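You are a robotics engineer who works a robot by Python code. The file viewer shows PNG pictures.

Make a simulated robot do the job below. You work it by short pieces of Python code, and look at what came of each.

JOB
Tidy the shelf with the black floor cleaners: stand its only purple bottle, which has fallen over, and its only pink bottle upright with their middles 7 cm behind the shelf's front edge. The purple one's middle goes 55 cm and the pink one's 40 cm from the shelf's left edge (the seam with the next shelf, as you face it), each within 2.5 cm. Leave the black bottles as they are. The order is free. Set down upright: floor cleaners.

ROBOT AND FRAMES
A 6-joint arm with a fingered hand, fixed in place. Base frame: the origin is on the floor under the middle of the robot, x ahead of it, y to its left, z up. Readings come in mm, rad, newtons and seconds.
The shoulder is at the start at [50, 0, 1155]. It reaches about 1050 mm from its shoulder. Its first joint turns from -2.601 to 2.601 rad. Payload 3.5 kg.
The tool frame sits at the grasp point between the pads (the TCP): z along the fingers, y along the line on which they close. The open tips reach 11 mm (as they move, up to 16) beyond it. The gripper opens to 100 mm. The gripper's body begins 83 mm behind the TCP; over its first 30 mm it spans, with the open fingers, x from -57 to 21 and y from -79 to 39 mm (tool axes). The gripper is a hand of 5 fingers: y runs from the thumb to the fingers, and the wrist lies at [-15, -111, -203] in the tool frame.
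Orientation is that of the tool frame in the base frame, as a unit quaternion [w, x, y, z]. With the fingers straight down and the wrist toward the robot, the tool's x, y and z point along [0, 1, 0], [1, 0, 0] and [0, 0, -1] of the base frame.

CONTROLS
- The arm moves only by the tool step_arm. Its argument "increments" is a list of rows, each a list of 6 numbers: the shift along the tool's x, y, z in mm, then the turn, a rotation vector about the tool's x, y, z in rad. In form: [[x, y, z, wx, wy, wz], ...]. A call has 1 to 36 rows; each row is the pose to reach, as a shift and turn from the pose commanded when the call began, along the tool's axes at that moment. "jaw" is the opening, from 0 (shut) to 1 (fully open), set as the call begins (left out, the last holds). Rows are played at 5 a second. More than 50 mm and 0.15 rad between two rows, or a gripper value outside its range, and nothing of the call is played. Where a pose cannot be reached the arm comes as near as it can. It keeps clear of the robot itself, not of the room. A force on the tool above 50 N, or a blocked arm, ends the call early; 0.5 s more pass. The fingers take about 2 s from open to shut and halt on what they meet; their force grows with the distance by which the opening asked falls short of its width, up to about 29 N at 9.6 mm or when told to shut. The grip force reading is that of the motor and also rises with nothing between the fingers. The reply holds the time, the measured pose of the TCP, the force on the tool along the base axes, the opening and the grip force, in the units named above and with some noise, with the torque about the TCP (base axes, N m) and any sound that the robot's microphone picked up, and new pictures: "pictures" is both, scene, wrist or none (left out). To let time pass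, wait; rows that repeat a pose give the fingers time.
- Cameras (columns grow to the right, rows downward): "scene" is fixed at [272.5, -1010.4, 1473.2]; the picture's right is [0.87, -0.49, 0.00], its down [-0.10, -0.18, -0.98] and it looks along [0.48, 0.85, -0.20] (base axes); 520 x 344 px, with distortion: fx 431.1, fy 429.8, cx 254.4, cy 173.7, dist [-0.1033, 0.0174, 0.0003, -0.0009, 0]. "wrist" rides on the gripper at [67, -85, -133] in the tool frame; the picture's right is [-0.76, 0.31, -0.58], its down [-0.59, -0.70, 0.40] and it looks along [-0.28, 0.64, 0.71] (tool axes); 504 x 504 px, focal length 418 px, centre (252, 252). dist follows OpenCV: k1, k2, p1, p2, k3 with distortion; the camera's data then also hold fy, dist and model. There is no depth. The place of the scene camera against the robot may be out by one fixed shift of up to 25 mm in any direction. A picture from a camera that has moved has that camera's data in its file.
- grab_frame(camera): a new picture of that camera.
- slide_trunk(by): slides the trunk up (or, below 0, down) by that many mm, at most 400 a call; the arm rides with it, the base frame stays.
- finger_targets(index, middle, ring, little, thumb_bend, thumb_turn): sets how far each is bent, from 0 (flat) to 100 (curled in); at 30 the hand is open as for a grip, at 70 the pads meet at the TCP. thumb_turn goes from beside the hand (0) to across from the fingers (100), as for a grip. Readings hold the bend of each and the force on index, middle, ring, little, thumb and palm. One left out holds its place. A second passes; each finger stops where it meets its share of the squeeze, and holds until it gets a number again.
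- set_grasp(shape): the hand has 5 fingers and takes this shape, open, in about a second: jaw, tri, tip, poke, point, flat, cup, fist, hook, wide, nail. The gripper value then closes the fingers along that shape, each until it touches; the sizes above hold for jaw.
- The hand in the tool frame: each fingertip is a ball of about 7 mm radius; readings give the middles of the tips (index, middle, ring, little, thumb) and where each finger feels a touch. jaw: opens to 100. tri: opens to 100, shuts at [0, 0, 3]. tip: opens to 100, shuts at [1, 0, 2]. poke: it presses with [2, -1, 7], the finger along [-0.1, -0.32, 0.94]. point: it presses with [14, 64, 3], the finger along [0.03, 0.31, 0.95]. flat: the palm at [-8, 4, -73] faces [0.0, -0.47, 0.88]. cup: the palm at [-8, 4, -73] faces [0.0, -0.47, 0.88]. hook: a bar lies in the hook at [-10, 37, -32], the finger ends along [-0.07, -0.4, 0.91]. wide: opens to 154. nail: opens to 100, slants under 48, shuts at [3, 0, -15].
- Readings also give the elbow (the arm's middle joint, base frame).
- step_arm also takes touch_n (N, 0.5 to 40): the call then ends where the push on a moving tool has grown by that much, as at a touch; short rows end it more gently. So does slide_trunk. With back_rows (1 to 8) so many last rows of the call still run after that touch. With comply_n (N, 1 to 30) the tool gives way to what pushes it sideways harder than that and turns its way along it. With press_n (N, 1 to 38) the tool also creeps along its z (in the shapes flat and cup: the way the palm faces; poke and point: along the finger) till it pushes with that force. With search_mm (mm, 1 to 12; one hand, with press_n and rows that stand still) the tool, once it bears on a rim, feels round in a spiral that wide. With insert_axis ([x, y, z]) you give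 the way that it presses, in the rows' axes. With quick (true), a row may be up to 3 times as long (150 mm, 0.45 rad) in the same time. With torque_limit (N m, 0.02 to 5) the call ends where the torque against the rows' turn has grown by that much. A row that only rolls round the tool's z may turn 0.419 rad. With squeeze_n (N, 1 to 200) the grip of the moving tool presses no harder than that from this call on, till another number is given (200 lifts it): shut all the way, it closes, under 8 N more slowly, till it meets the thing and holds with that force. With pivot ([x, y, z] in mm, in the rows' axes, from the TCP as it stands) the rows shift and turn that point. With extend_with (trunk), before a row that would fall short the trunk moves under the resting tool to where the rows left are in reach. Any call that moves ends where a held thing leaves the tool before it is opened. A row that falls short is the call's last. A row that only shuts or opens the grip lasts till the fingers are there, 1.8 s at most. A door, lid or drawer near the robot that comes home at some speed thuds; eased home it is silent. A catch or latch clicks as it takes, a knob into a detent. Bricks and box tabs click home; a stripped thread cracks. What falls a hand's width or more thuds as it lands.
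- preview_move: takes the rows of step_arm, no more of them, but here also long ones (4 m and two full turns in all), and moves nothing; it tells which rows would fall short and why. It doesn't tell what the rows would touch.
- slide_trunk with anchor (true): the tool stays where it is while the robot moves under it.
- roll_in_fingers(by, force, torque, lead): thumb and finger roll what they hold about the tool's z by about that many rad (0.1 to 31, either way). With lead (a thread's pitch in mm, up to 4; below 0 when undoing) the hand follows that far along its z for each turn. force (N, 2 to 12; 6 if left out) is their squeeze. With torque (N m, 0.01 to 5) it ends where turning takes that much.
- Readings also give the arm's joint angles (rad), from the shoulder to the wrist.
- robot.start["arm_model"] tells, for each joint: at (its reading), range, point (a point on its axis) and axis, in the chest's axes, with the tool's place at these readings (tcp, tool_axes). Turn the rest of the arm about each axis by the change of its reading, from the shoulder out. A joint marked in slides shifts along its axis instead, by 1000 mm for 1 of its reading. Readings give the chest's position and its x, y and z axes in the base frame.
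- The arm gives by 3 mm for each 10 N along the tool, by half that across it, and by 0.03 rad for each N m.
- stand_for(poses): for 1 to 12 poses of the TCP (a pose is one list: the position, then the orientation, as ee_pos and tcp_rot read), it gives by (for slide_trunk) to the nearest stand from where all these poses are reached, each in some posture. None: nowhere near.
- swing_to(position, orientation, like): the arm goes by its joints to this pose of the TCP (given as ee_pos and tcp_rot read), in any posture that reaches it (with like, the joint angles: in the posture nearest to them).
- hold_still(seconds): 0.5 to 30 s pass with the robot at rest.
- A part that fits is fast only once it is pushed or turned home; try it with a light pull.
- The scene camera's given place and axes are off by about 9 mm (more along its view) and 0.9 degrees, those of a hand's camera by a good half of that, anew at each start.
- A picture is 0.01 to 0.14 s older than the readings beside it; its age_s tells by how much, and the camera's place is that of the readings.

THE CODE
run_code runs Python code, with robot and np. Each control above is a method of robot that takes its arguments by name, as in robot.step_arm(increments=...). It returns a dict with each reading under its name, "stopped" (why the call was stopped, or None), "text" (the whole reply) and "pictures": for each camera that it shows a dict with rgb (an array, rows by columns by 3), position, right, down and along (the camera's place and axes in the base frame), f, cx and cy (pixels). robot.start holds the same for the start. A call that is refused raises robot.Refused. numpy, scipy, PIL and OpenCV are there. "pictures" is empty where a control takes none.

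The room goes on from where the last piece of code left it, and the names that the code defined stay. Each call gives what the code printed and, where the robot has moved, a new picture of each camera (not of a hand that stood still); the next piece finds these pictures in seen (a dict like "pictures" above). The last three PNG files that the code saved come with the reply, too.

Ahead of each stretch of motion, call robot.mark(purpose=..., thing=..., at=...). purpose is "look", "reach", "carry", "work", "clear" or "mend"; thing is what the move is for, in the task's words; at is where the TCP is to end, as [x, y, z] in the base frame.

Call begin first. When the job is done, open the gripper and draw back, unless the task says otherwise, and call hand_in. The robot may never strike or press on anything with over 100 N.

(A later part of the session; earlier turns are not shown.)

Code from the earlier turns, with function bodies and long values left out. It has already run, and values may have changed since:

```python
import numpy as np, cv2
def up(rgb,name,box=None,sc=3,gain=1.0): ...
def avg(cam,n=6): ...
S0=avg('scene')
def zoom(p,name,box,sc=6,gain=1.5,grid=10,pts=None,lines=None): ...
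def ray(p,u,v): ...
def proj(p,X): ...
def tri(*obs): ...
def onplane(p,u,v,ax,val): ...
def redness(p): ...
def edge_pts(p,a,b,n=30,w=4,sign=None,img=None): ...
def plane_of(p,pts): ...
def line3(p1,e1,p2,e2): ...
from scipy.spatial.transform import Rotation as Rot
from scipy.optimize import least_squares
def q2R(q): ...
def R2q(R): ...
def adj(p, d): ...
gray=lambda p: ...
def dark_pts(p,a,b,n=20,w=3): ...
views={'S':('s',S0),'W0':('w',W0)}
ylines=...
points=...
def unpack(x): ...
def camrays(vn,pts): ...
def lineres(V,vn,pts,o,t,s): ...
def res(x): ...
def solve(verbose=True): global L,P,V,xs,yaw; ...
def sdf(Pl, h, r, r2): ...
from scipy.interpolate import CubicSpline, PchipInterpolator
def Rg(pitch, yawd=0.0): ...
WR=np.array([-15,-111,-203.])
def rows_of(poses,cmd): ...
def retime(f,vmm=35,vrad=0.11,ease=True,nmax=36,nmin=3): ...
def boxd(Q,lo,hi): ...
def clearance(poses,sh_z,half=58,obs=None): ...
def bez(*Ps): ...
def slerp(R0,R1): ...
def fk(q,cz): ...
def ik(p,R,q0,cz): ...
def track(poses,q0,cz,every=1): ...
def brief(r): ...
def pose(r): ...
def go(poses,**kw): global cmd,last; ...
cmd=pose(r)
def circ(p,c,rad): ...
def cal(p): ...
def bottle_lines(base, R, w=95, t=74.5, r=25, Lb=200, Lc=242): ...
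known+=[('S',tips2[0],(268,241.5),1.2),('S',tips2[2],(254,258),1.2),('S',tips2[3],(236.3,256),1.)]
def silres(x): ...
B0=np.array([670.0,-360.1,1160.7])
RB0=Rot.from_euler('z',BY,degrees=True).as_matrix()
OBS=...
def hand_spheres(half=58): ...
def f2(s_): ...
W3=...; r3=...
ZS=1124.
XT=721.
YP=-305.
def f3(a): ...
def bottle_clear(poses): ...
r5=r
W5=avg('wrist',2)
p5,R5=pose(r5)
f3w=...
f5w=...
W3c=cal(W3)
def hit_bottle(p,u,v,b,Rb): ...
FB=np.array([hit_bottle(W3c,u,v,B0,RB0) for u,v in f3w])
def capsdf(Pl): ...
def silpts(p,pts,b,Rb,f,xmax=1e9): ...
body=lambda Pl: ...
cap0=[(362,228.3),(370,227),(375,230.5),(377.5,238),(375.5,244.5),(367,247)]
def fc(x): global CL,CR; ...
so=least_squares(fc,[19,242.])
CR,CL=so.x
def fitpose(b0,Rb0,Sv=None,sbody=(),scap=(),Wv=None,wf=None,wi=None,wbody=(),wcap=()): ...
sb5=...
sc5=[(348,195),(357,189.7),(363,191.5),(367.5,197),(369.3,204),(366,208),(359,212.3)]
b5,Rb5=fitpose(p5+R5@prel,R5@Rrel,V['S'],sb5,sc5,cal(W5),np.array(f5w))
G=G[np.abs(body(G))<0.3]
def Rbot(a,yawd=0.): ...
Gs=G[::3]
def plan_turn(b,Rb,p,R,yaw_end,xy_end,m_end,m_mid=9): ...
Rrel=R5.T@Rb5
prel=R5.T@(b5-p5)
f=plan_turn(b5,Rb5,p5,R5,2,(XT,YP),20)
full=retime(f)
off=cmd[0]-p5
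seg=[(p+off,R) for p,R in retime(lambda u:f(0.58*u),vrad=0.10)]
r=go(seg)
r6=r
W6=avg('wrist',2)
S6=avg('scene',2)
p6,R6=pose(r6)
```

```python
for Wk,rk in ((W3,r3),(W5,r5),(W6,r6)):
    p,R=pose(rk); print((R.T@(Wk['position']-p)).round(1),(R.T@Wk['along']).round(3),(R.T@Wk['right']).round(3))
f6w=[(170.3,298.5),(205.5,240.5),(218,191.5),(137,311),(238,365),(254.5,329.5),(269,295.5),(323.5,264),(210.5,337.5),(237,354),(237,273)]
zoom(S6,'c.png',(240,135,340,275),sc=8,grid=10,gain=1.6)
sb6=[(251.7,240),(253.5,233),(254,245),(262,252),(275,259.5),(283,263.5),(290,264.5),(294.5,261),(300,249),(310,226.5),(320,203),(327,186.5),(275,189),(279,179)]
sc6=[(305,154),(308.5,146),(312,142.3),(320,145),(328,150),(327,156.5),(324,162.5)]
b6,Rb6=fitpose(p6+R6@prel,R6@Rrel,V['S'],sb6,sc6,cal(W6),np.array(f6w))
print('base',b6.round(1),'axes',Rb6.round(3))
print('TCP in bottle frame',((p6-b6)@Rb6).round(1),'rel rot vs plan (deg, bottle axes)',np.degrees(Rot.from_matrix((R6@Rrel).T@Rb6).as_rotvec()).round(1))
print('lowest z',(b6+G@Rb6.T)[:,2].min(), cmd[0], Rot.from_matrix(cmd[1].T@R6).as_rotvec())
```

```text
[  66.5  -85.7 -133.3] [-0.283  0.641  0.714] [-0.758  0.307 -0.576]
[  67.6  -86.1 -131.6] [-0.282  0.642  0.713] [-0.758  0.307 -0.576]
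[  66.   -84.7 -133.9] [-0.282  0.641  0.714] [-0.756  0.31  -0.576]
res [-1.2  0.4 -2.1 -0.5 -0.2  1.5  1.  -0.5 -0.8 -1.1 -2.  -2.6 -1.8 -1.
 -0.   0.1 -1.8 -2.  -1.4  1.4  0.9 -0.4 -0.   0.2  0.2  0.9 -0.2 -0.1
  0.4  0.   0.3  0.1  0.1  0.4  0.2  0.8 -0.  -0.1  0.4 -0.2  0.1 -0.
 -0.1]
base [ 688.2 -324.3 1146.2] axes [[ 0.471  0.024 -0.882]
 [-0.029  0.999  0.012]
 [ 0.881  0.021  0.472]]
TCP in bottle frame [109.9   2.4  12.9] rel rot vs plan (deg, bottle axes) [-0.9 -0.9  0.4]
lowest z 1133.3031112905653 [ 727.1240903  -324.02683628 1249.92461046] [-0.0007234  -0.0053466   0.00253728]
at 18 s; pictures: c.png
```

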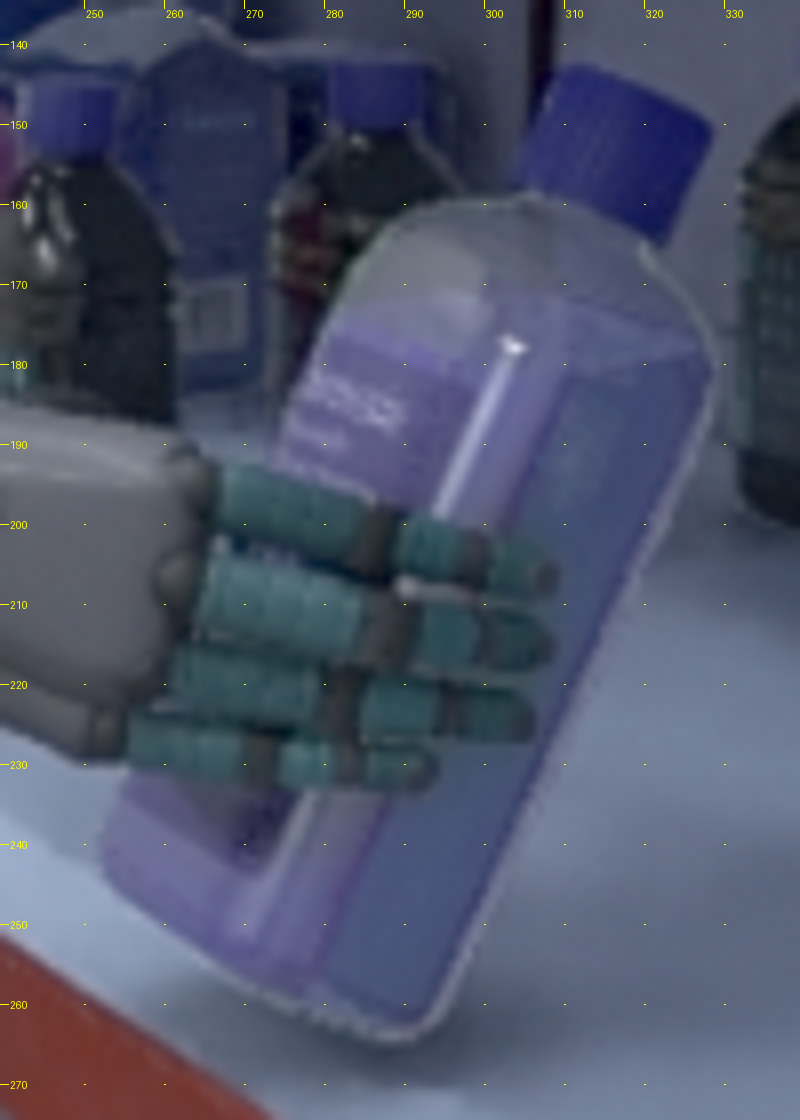

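```python
p6s=W6['position']-R6@np.array([67,-85.3,-133]); print(p6s)
f=plan_turn(b6,Rb6,p6s,R6,2,(XT,YP),17,m_mid=12)
off=cmd[0]-p6s; dR=R6.T@cmd[1]
seg=[(p+off,R) for p,R in retime(f,vrad=0.075)]
q=track(seg,r6['joint angles'],1006.7,2); print(clearance(seg,1006,half=52))
pv=robot.preview_move(increments=rows_of(seg,cmd)); print(pv['text'])
if 'every row is in reach' in pv['text']:
    r=go(seg); r7=r; print(r['text'])
    W7=avg('wrist',2); S7=avg('scene',2)
    p7,R7=pose(r7); Rrel=R6.T@Rb6; prel=R6.T@(b6-p6s); p7s=W7['position']-R7@np.array([67,-85.3,-133])
    zoom(S7,'b.png',(190,120,330,280),sc=7,grid=10,lines=[proj(V['S'],l) for l in bottle_lines(p7s+R7@prel,R7@Rrel,94,73,24,195,235)])
    zoom(W7,'a.png',(110,160,370,420),sc=4.5,grid=20,gain=2.2,pts=proj(cal(W7),p7s+R7@prel+FB@(R7@Rrel).T))
    print(p7s+R7@prel,(R7@Rrel).round(3))
```

```text
[ 727.54658713 -325.51648014 1248.41205248]
0 [ 726. -323. 1251.] [ 0.42  2.05  0.11 -0.37 -0.68  1.76] []
2 [ 721. -318. 1254.] [ 0.42  2.03  0.09 -0.41 -0.56  1.87] []
4 [ 715. -312. 1254.] [ 0.42  1.98  0.07 -0.52 -0.41  2.05] []
6 [ 710. -305. 1252.] [ 0.42  1.93  0.06 -0.79 -0.27  2.39] []
8 [ 707. -302. 1251.] [ 0.41  1.91  0.05 -1.09 -0.22  2.73] []
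{'upper': (48.2, 'cam', 0), 'lip': (32.4, 'knuckle', 8), 'shelf': (50.8, 'knuckle', 8), 'reach': (532, 587, 28)}
every row is in reach
fingertips at the last pose, as now bent (base frame): [[709.0, -355.0, 1256.0], [717.0, -353.0, 1241.0], [718.0, -360.0, 1224.0], [700.0, -360.0, 1205.0], [711.0, -255.0, 1247.0]]
{'stopped': None, 'clock': 20.3, 'ee_pos': [708.9, -302.1, 1249.9], 'tcp_rot': [-0.004, 0.613, 0.028, 0.789], 'contact_force': [-0.2, -0.2, -10.5], 'torque': [0.05, 0.11, -0.01], 'finger_gap': 78.8, 'finger_force': 29.1, 'finger forces': [10.9, 12.9, 1.8, 0.0, 25.8, 0.0], 'joint angles': [0.41, 1.904, 0.0, 0.052, -1.086, -0.225, 2.719], 'chest position': [0.3, 0.1, 1006.6]}
clock: 20.3
ee_pos: [708.9, -302.1, 1249.9]
tcp_rot: [-0.004, 0.613, 0.028, 0.789]
contact_force: [-0.2, -0.2, -10.5]
torque: [0.05, 0.11, -0.01]
finger_gap: 78.8
finger_force: 29.1
shape: wide
bend: [33.0, 35.0, 32.0, 30.0, 42.0, 99.0]
finger forces: [10.9, 12.9, 1.8, 0.0, 25.8, 0.0]
fingertips: [[3.9, 52.7, 0.0], [-13.0, 50.8, 3.1], [-29.3, 55.9, -0.1], [-43.6, 54.4, -21.6], [-0.8, -47.1, 3.9]]
touch: [[5.5, 48.1, -3.2], [-13.3, 46.7, 4.1], [-28.7, 45.4, -14.5], -, [-2.3, -42.2, 4.1]]
joint angles: [0.41, 1.904, 0.0, 0.052, -1.086, -0.225, 2.719]
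elbow: [424.2, -163.3, 1146.9]
joints allow a turn about the tool's z of: [0.0, 0.0]
trunk travel left (down, up): [-500.0, 210.0]
chest position: [0.3, 0.1, 1006.6]
chest axes: [[1.0, 0.0, 0.0], [0.0, 1.0, 0.0002], [0.0, -0.0002, 1.0]]
[ 721.83775736 -302.07594641 1141.01449245] [[ 0.004 -0.035 -0.999]
 [-0.001  0.999 -0.035]
 [ 1.     0.001  0.004]]
at 20 s; pictures: scene, wrist, b.png, a.png
```

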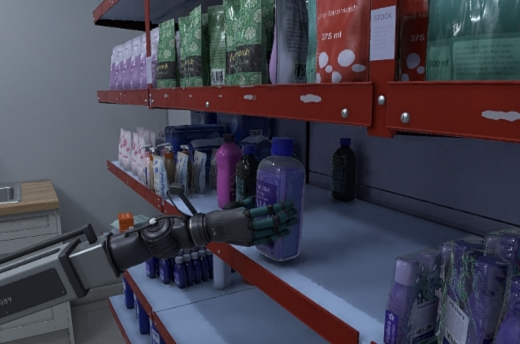

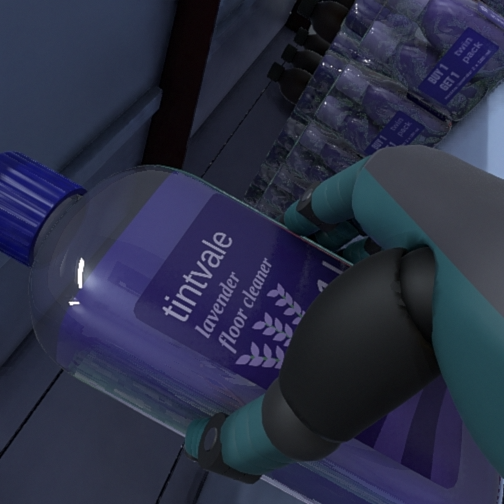

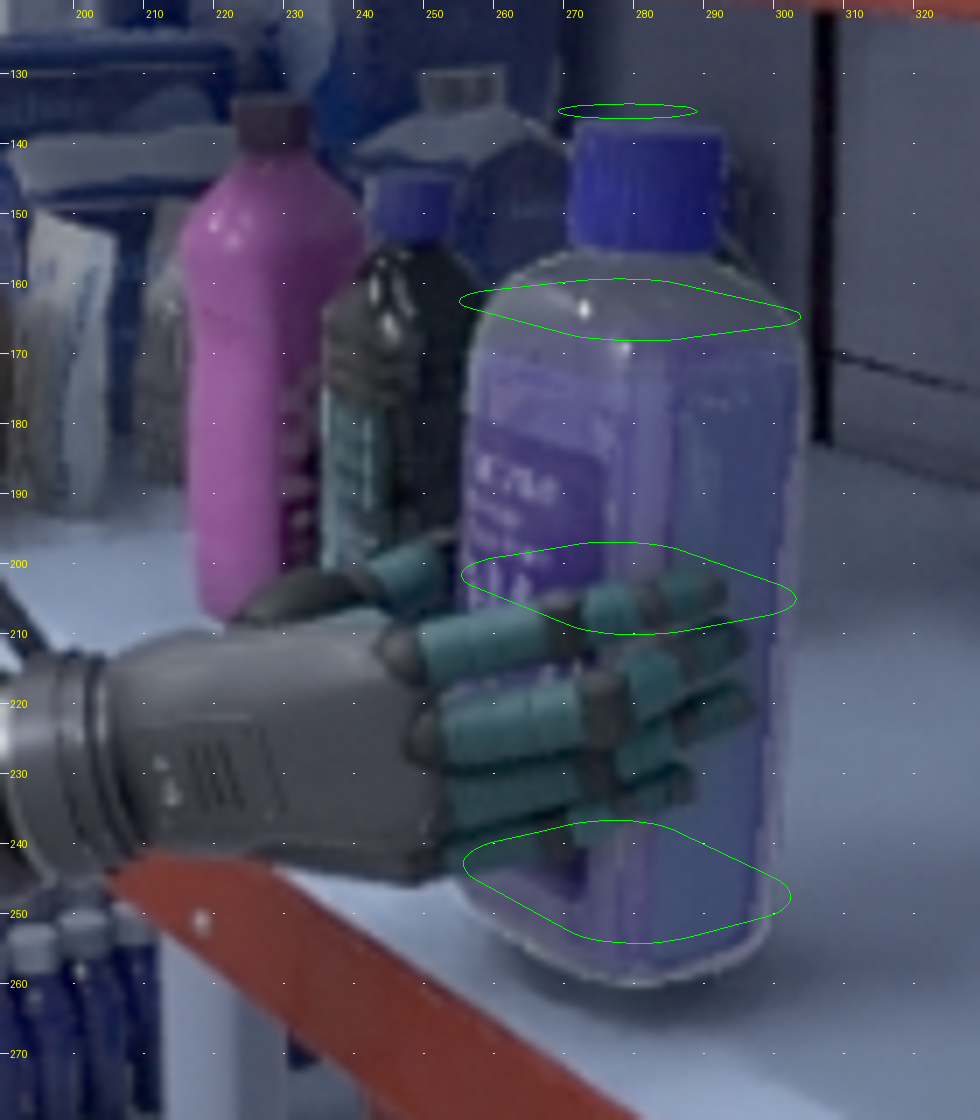

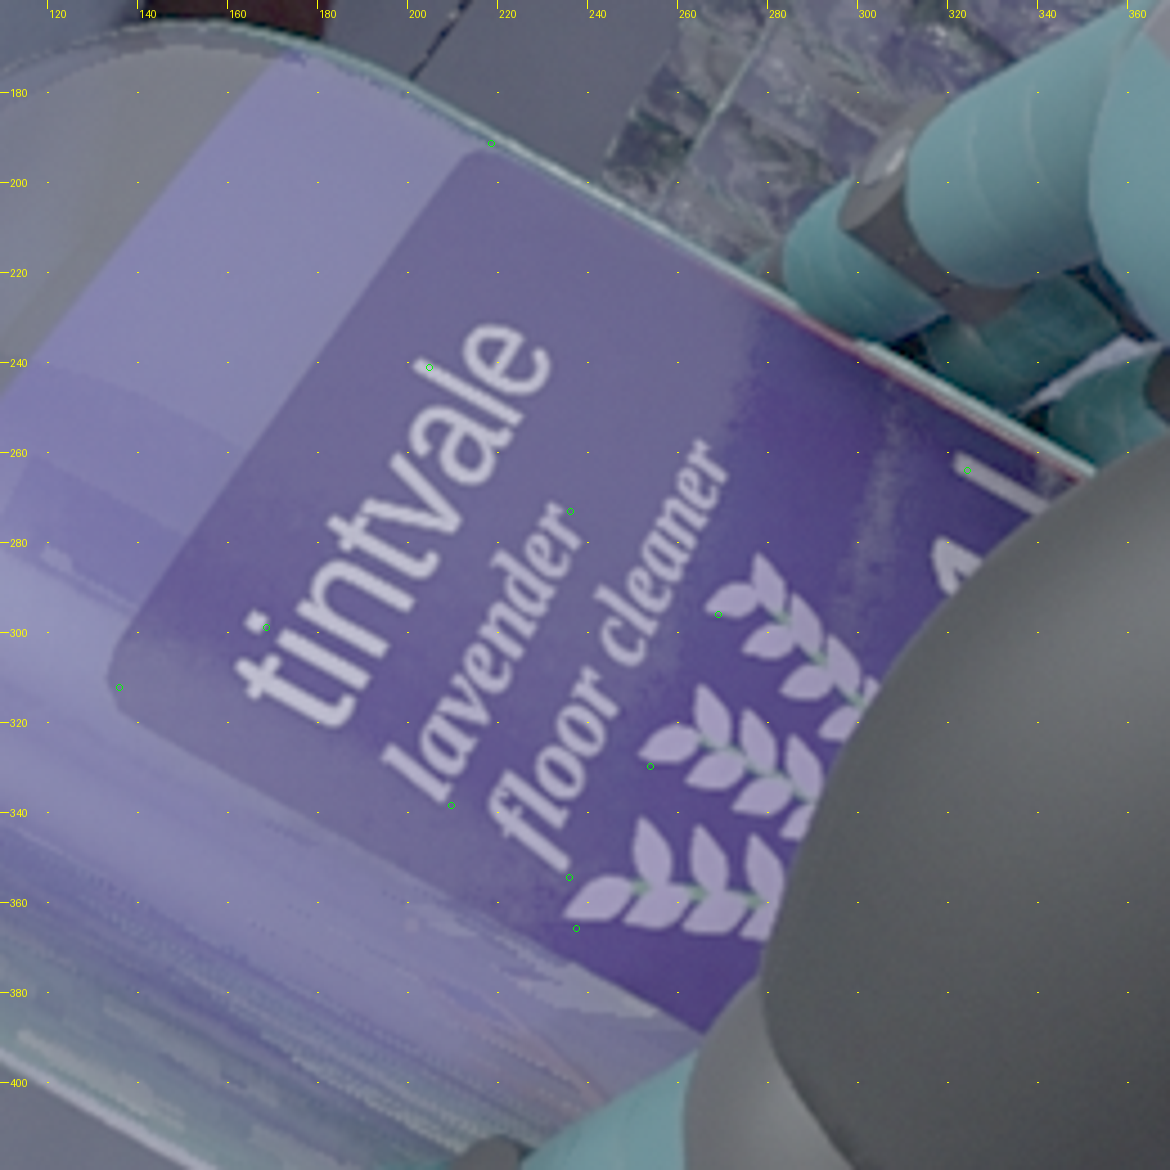

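```python
r=robot.slide_trunk(by=-23,touch_n=7); r8=r; print(r['text'])
W8=avg('wrist',2); S8=avg('scene',2)
p8,R8=pose(r8); p8s=W8['position']-R8@np.array([67,-85.3,-133]); print(p8s,p8s+R8@prel)
zoom(S8,'b.png',(190,120,330,280),sc=7,grid=10,lines=[proj(V['S'],l) for l in bottle_lines(np.array([722,-302,1124.]),Rbot(90,2),94,73,24,195,233)])
```

```text
clock: 21.9
ee_pos: [707.7, -300.1, 1238.9]
tcp_rot: [-0.003, 0.613, 0.029, 0.789]
contact_force: [-1.4, -0.1, -5.5]
torque: [-0.03, 0.06, -0.02]
finger_gap: 79.6
finger_force: 28.9
shape: wide
bend: [33.0, 35.0, 32.0, 30.0, 42.0, 99.0]
finger forces: [10.9, 13.0, 2.3, 0.0, 26.2, 0.0]
fingertips: [[5.2, 52.9, 0.5], [-10.3, 50.9, 3.7], [-29.2, 54.4, -0.1], [-43.6, 54.4, -21.6], [-2.4, -47.4, 4.2]]
touch: [[6.0, 48.9, -5.0], [-11.5, 46.5, 4.0], [-30.4, 46.4, -15.8], -, [-1.8, -41.8, 4.5]]
joint angles: [0.41, 1.915, 0.0, 0.054, -1.052, -0.23, 2.683]
elbow: [423.3, -162.8, 1135.2]
trunk travel left (down, up): [-487.0, 223.0]
chest position: [0.4, -0.4, 989.4]
chest axes: [[1.0, 0.0, 0.0003], [0.0, 1.0, 0.0001], [-0.0003, -0.0001, 1.0]]
stopped: the force on the tool changed by as much as was asked; the commanded pose is now the measured one
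[ 708.38226715 -299.84040275 1237.15087695] [ 721.51770315 -301.31850966 1128.45470848]
at 22 s; pictures: scene, wrist, b.png
```

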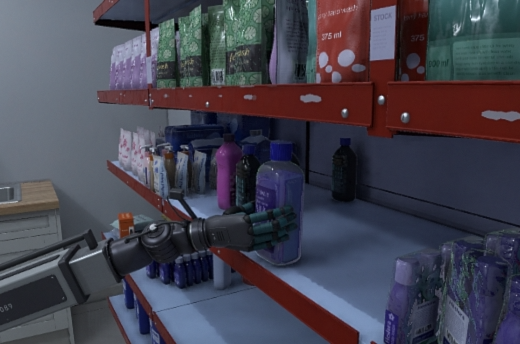

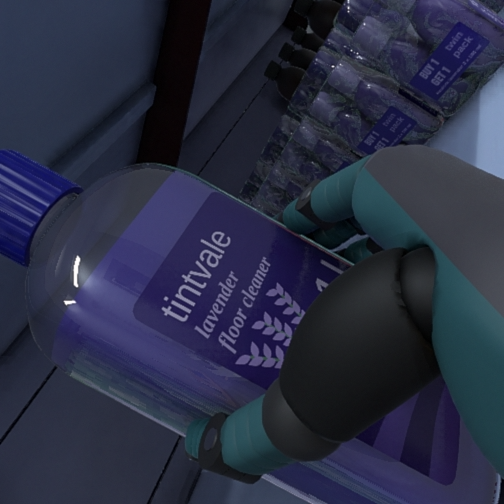

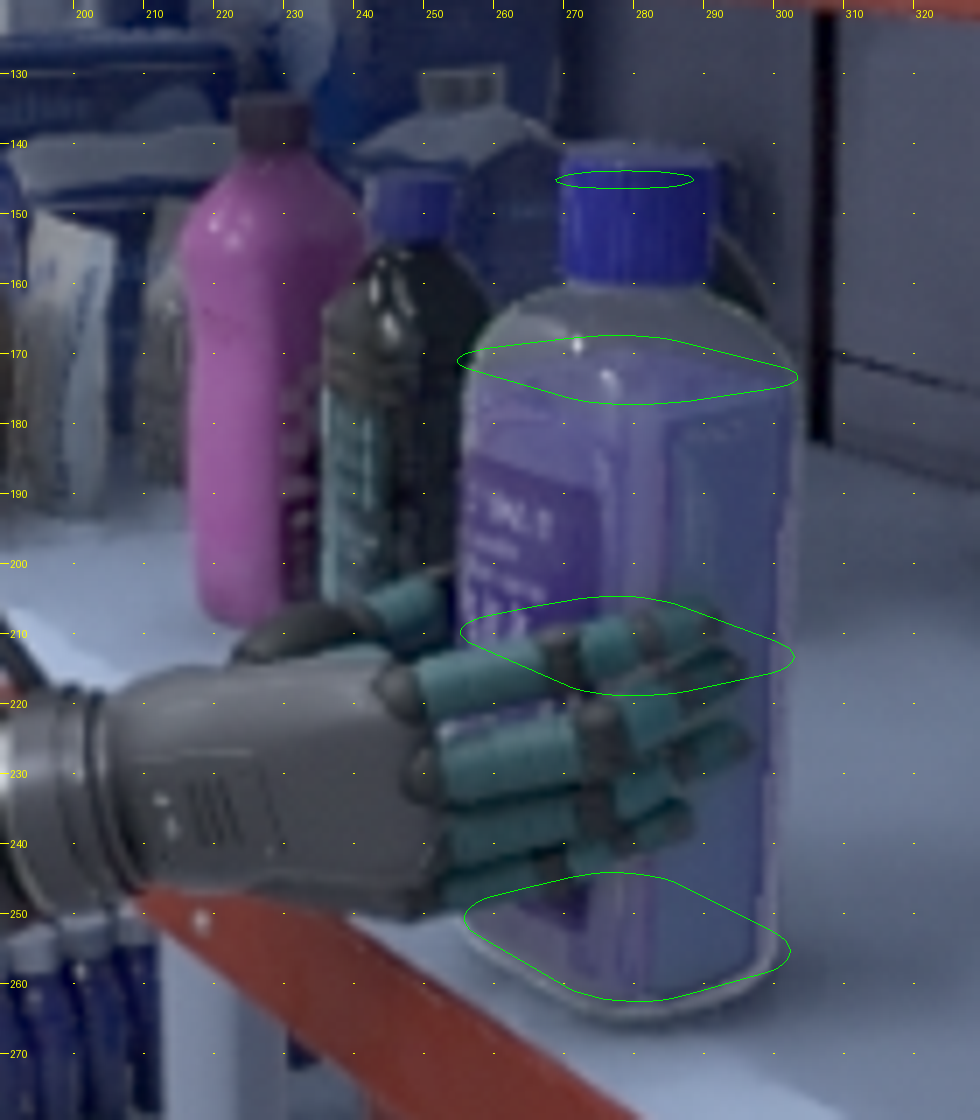

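```python
S=V['S']
for z in (1123,1126,1128):
    print(z)
    for n,(u,vb,rad,ut,vt,ul,ur) in dict(pink=(228.3,209.4,28,228.3,133.6,215.3,241.8),b1=(249,218.4,30,248.3,144.5,235.6,262),b2=(286.5,212.2,30,286.5,142,273,299),b3=(343,201.5,30,344.5,137.7,331.5,356.5)).items():
        F=onplane(S,u,vb,2,z); d=F-S['position']; d[2]=0; d/=np.linalg.norm(d); C=F+d*rad
        T=onplane(S,ut,vt,1,C[1]); D=(C-S['position'])@S['along']
        print('  ',n,C.round(0),'top',T.round(0),'width',round((ur-ul)*D/431*0.985))
zoom(S0,'c.png',(205,125,265,222),sc=12,gain=1.5,grid=5)
```

```text
1123
   pink [ 809.  108. 1123.] top [ 814.  108. 1339.] width 77
   b1 [8.190e+02 1.000e+00 1.123e+03] top [8.210e+02 1.000e+00 1.319e+03] width 71
   b2 [ 939.   -4. 1123.] top [ 939.   -4. 1318.] width 73
   b3 [1153.   -3. 1123.] top [1151.   -3. 1316.] width 77
1126
   pink [ 804.   99. 1126.] top [ 810.   98. 1340.] width 76
   b1 [ 815.   -7. 1126.] top [ 816.   -8. 1320.] width 71
   b2 [ 934.  -13. 1126.] top [ 933.  -13. 1319.] width 73
   b3 [1145.  -11. 1126.] top [1144.  -12. 1317.] width 76
1128
   pink [ 801.   92. 1128.] top [ 807.   92. 1341.] width 76
   b1 [ 812.  -13. 1128.] top [ 813.  -13. 1321.] width 70
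   b2 [ 930.  -19. 1128.] top [ 929.  -19. 1320.] width 72
   b3 [1140.  -17. 1128.] top [1139.  -17. 1318.] width 75
at 22 s; pictures: c.png
```

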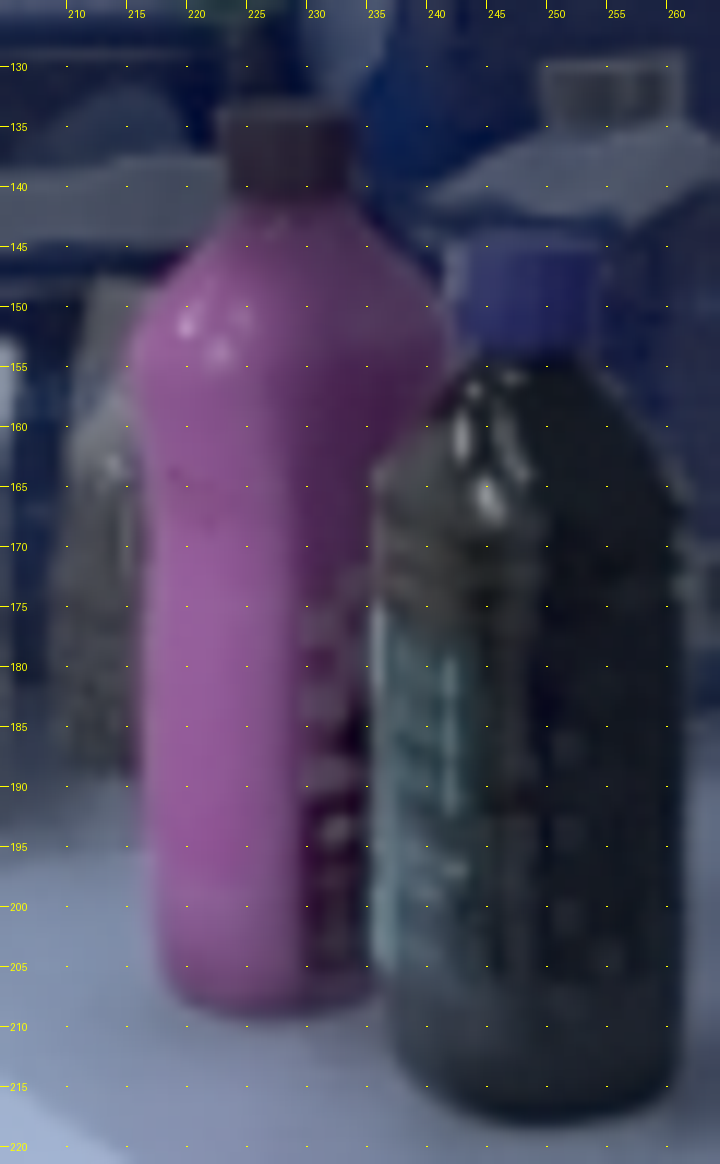

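```python
cmd=(p8s.copy(),R8)
OBS['shelf']=([652,-2000,1090],[1300,2000,1127]); OBS['lip']=([648,-2000,1090],[654,2000,1143])
o=dict(OBS); o['purple']=([685,-348,1124],[758,-254,1360])
p_c=np.array([642,-300,1262.]); R_c=Rg(8,2)
fp=bez(cmd[0],[675,-301,1243],p_c); fr=slerp(cmd[1],R_c)
ret=retime(lambda u:(fp(u),fr(u**1.3)),vmm=22,vrad=0.08)
print(len(ret),clearance(ret,989,half=70,obs=o)); q=track(ret,r8['joint angles'],989.4,2)
p_pp=np.array([695,105,1245.]); R_pp=Rg(12,0)
fp2=bez(p_c,[632,-200,1275],[625,60,1262],p_pp); fr2=slerp(R_c,R_pp)
trav=retime(lambda u:(fp2(u),fr2(u)),vmm=42)
o['left']=([665,250,1124],[1200,900,1330])
print(len(trav),clearance(trav,989,half=58,obs=o)); q=track(trav,q,989.4,3)
pv=robot.preview_move(increments=rows_of(ret+trav,cmd)); print(pv['text'])
if 'every row is in reach' in pv['text']:
    robot.mark(purpose='clear',thing='purple bottle',at=list(p_c))
    r=go([cmd]*2+ret,jaw=0.84); r9=r
    W9=avg('wrist',2); S9=avg('scene',3)
    zoom(S9,'b.png',(190,120,330,280),sc=7,grid=10,lines=[proj(V['S'],l) for l in bottle_lines(np.array([722,-302,1126.]),Rbot(90,2),94,73,24,195,234)])
```

```text
7 {'upper': (98.8, 'cam', 6), 'lip': (24.3, 'knuckle', 0), 'shelf': (40.4, 'knuckle', 0), 'purple': (2.8, 'finger', 0), 'reach': (513, 528, 34)}
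0 [ 701. -300. 1239.] [ 0.42  1.93  0.05 -0.92 -0.24  2.54] []
2 [ 675. -300. 1246.] [ 0.44  2.01  0.03 -0.45 -0.39  2.01] []
4 [ 654. -300. 1255.] [ 0.46  2.1   0.03 -0.27 -0.58  1.77] []
6 [ 642. -300. 1262.] [ 0.47  2.16  0.04 -0.22 -0.71  1.67] []
14 {'upper': (63.4, 'cam', 13), 'lip': (56.3, 'finger', 13), 'shelf': (71.3, 'finger', 13), 'purple': (30.5, 'finger', 0), 'left': (75.3, 'cam', 13), 'reach': (483, 569, 38)}
0 [ 641. -291. 1263.] [ 0.45  2.16  0.03 -0.25 -0.72  1.69] []
3 [ 636. -203. 1267.] [ 0.25  2.21  0.01 -0.51 -0.84  1.88] []
6 [ 638.  -90. 1265.] [-0.04  2.23  0.   -0.82 -1.02  2.09] []
9 [ 652.   21. 1258.] [-0.32  2.18  0.03 -1.07 -1.18  2.27] []
12 [ 688.  100. 1247.] [-0.45  2.1   0.08 -1.18 -1.27  2.38] []
13 [ 695.  105. 1245.] [-0.45  2.09  0.09 -1.18 -1.27  2.39] []
every row is in reach
fingertips at the last pose, as now bent (base frame): [[696.0, 51.0, 1251.0], [696.0, 52.0, 1234.0], [689.0, 48.0, 1217.0], [664.0, 48.0, 1208.0], [698.0, 150.0, 1243.0]]
{'stopped': None, 'clock': 27.3, 'ee_pos': [642.1, -301.3, 1262.0], 'tcp_rot': [-0.015, 0.753, 0.014, 0.657], 'contact_force': [-0.7, 0.5, -0.5], 'torque': [-0.01, -0.01, 0.03], 'finger_gap': 129.6, 'finger_force': 0.0, 'finger forces': [0.0, 0.0, 0.0, 0.1, 0.0, 0.0], 'joint angles': [0.476, 2.152, 0.0, 0.04, -0.206, -0.705, 1.665], 'chest position': [0.5, 0.7, 989.3]}
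at 27 s; pictures: scene, wrist, b.png
```

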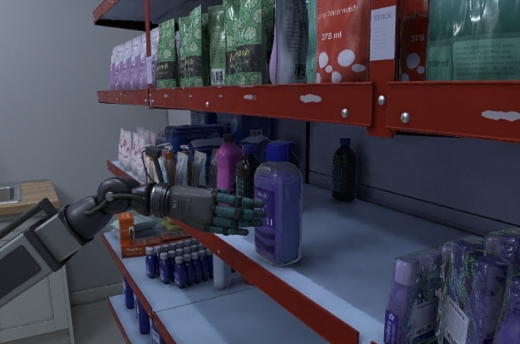

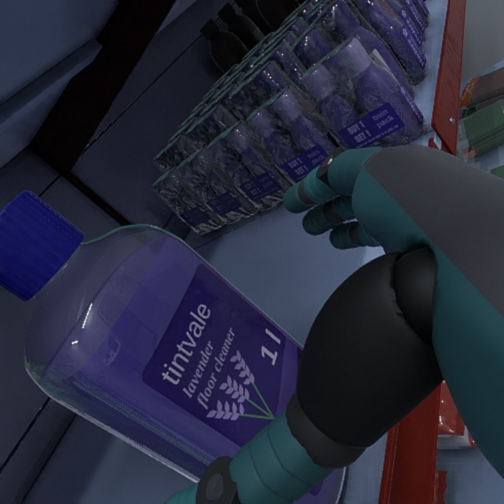

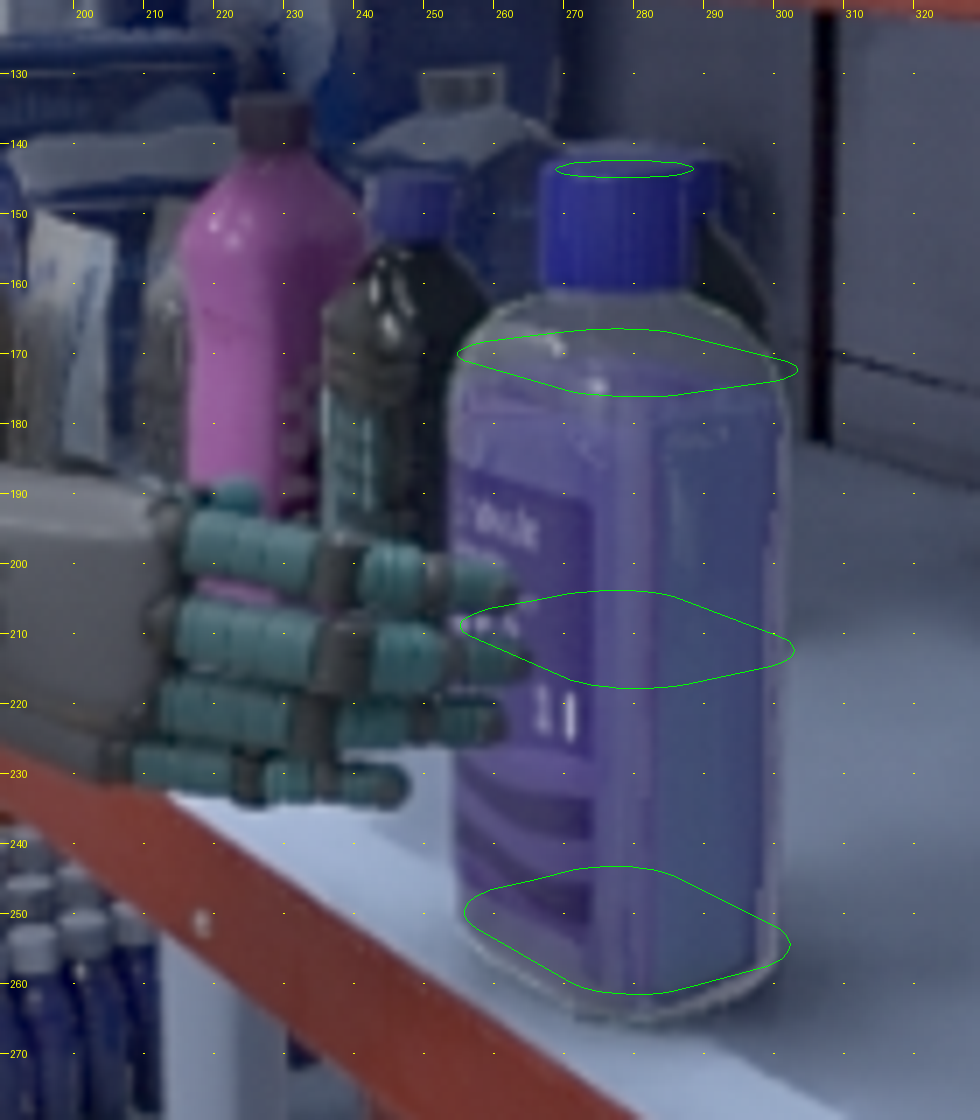

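```python
fp2=bez(p_c,[640,-190,1285],[645,60,1280],p_pp)
trav=retime(lambda u:(fp2(u),fr2(u)),vmm=42)
print(len(trav),clearance(trav,989,half=68,obs=o))
pv=robot.preview_move(increments=rows_of(trav,cmd)); print(pv['text'])
if 'every row is in reach' in pv['text']:
    robot.mark(purpose='reach',thing='pink bottle',at=[805,103,1228])
    r=go(trav,jaw=0.6); r10=r; print(r['fingertips'])
    W10=avg('wrist',4); S10=avg('scene',4)
    p10,R10=pose(r10); p10s=W10['position']-R10@np.array([67,-85.3,-133]); print(p10s)
    tips10=np.array([p10s+R10@np.array(t) for t in r10['fingertips']])
    zoom(S10,'b.png',(110,130,270,230),sc=9,grid=10,pts=proj(V['S'],np.vstack([tips10,p10s+R10@WR])))
    zoom(W10,'a.png',(0,0,504,504),sc=2.6,grid=20,gain=1.7)
```

```text
14 {'upper': (63.2, 'cam', 12), 'lip': (56.3, 'finger', 13), 'shelf': (71.3, 'finger', 13), 'purple': (29.7, 'finger', 3), 'left': (68.0, 'thumb', 13), 'reach': (496, 569, 38)}
every row is in reach
fingertips at the last pose, as now bent (base frame): [[686.0, 33.0, 1254.0], [687.0, 31.0, 1236.0], [681.0, 31.0, 1221.0], [655.0, 36.0, 1209.0], [691.0, 176.0, 1246.0]]
{'stopped': None, 'clock': 31.3, 'ee_pos': [696.0, 102.2, 1245.6], 'tcp_rot': [0.0, 0.775, 0.001, 0.632], 'contact_force': [-1.3, 0.2, 0.1], 'torque': [-0.03, 0.01, 0.01], 'finger_gap': 91.7, 'finger_force': 0.1, 'finger forces': [0.0, 0.0, 0.0, 0.1, 0.0, 0.0], 'joint angles': [-0.447, 2.091, 0.0, 0.087, -1.178, -1.26, 2.395], 'chest position': [-0.1, 0.4, 990.0]}
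[[5.9, 51.9, 0.8], [-9.7, 52.8, 4.2], [-27.8, 54.7, -0.4], [-43.3, 51.4, -19.5], [0.1, -54.1, 3.3]]
[ 696.43276836  103.26442938 1245.61936723]
at 31 s; pictures: scene, wrist, b.png, a.png
```

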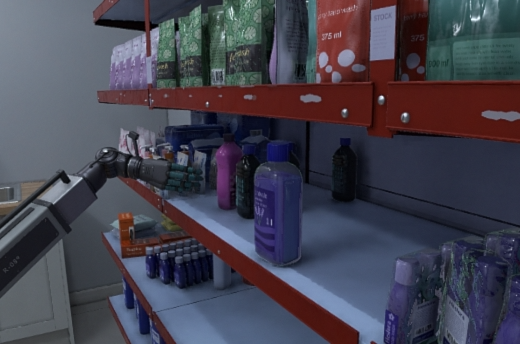

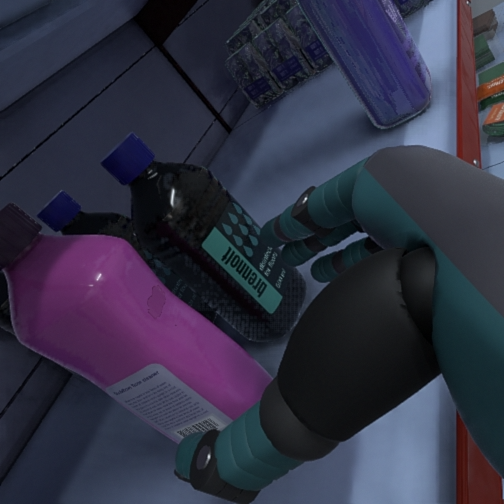

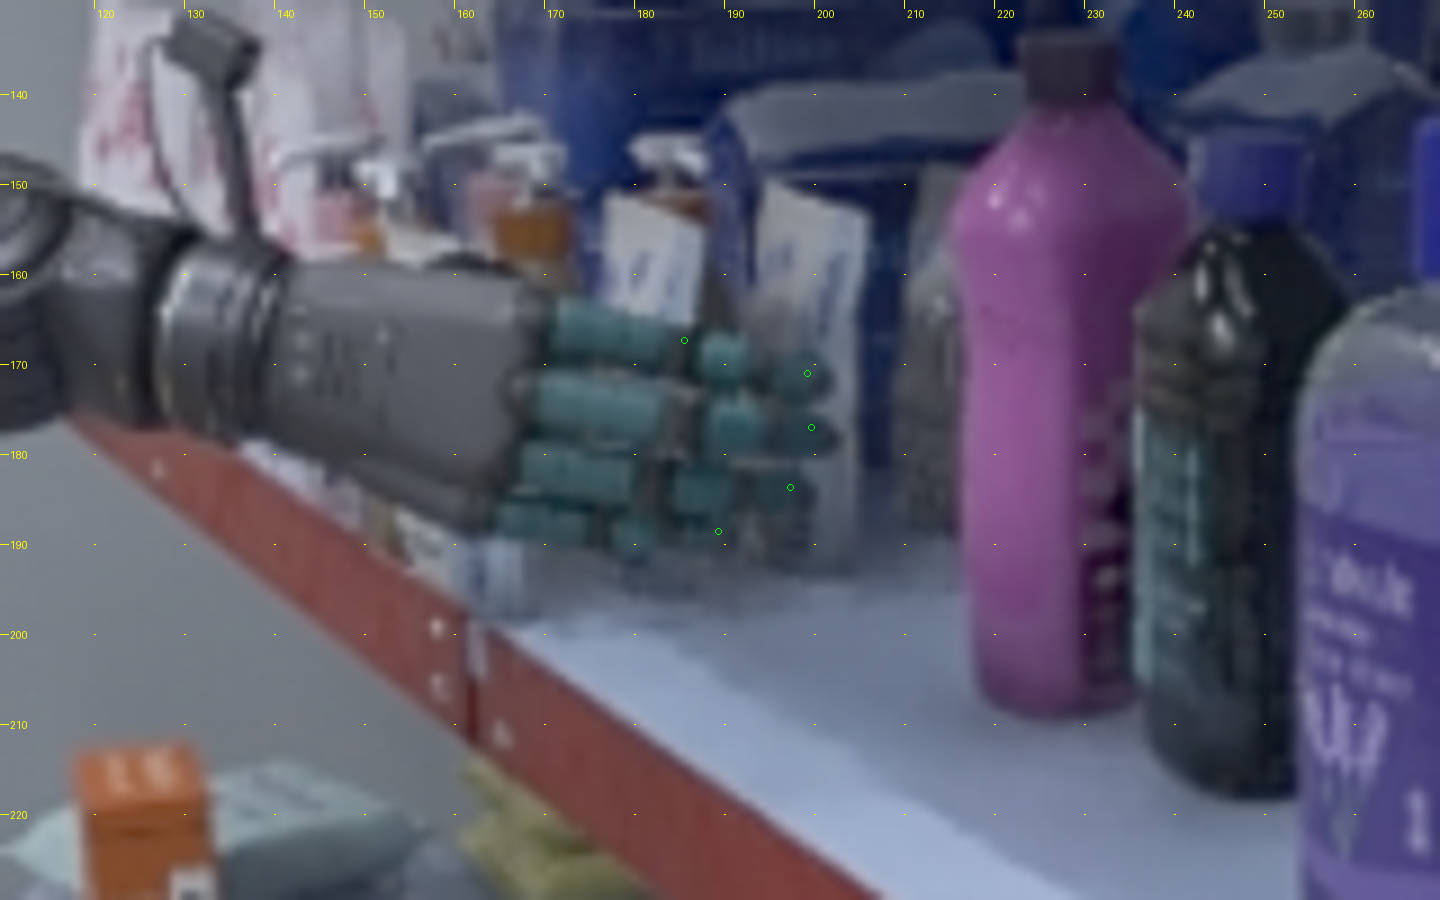

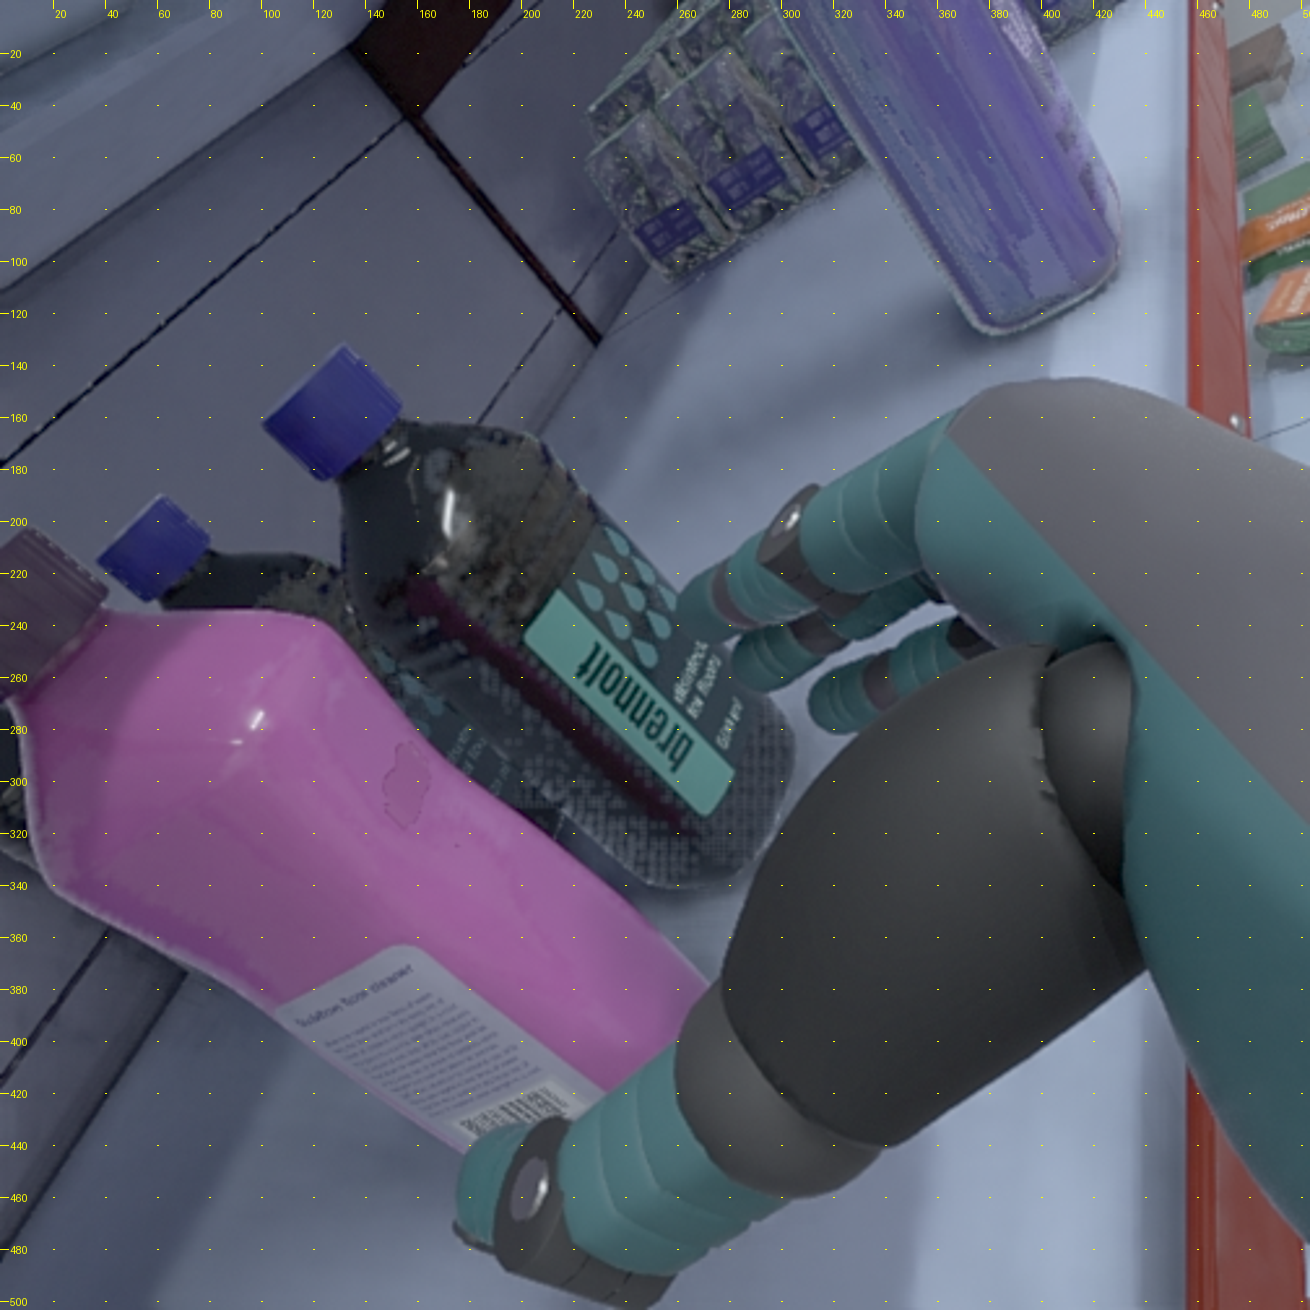

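```python
views['W10']=('w',W10)
ylines['top'][1].append(('W10',np.vstack([edge_pts(W10,(456.5,5),(456.5,152),n=12,w=3),edge_pts(W10,(455.5,420),(455.5,500),n=8,w=3)]),.6))
ylines['bot'][1].append(('W10',edge_pts(W10,(473,85),(480,165),n=10,w=3),.8))
ylines['back'][1].append(('W10',np.vstack([dark_pts(W10,(185,160),(232,95),n=10),dark_pts(W10,(3,410),(39,360),n=8)]),.8))
points['rivet'][1].append(('W10',475,161.5,1.))
points['rivR'][1].append(('W10',467.5,1.5,1.5))
points['b1cap']=([817,-3,1307],[('S',248.3,149.3,.6),('W10',127.5,158.5,1.5)])
points['b2cap']=([935,-8,1307],[('S',286.5,146.3,.6),('W10',58.6,210.4,1.5)])
points['pcap']=([810,103,1318],[('S',228.5,141.2,.6),('W10',22,247,3)])
known+=[('S',tips10[0],(199.3,171.3),.8),('S',tips10[1],(199.7,177.8),.8),('S',tips10[2],(197.3,184),.8)]
solve()
xf=L['bot'][0]; S=V['S']
print('rivL',onplane(S,165,211,0,P['rivet'][0]-0.5),onplane(S,158,205.5,0,P['rivet'][0]-0.5),'gap',onplane(S,162.7,201,0,xf+2),'far',onplane(S,107,163,0,xf+1))
print('back seam R',onplane(V['W10'],229.5,132,0,L['back'][0]),'L',onplane(S,306.5,182.5,0,L['back'][0]),onplane(S,306.7,170,0,L['back'][0]))
zoom(W10,'a.png',(0,180,320,470),sc=4,grid=10,gain=1.8)
```

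```text
cost 41.7 scene [-4.3  5.3 12.3] [0.58 0.15 0.63] wrist [ 1.5  1.5 -5.1] [-0.54 -0.05 -0.2 ] yaw 0.05 +- 0.09
top [ 652.8 1141.4] [1.1 1.2]
bot [ 649.7 1094.5] [1.2 1.5]
ubot [ 625.2 1422.9] [1.6 1. ]
utop [ 626.1 1473.6] [2.2 0.9]
back [1190.8 1175.5] [36.  10.7]
l2 [594.6 792.9] [3.  9.9]
backbase [1240.2 1111.1] [273.9 100.4]
rivet [ 650.  -163.1 1107.1] [0.8 0.9 1.1]
one [ 756.7 -382.3 1198.4] [1.7 1.3 1.7]
l [ 757.7 -393.4 1196. ] [1.3 1.1 1.3]
stripe [ 699.3 -396.3 1194.1] [1.5 1.3 1.8]
railend [ 652.4 -636.4 1140.3] [1.1 1.7 1.3]
rivR2 [ 650.2 -690.9 1106.5] [1.5 3.7 2.7]
endR [ 652.2 -610.7 1140. ] [1.1 1.7 1.3]
rivU [ 625.5 -181.3 1436.2] [1.9 2.2 1.5]
rivR [ 650.  -595.8 1107.2] [1.3 3.2 2.4]
stem [ 749.3 -354.2 1191.4] [6.9 3.7 7.7]
b1cap [ 811.7  -15.3 1309.2] [1.6 1.7 1.2]
b2cap [ 930.4  -17.6 1309.2] [1.9 1.7 1.3]
pcap [ 804.8   87.6 1320.6] [1.9 1.9 1.4]
rivL [ 649.5  213.3 1108.7] [ 649.5  283.2 1109.3] gap [ 651.7  238.2 1133.8] far [ 650.7 1105.7 1126.2]
back seam R [1190.8 -640.4 1127.5] L [1190.8  240.1 1128. ] [1190.8  239.9 1174.5]
at 31 s; pictures: a.png
```

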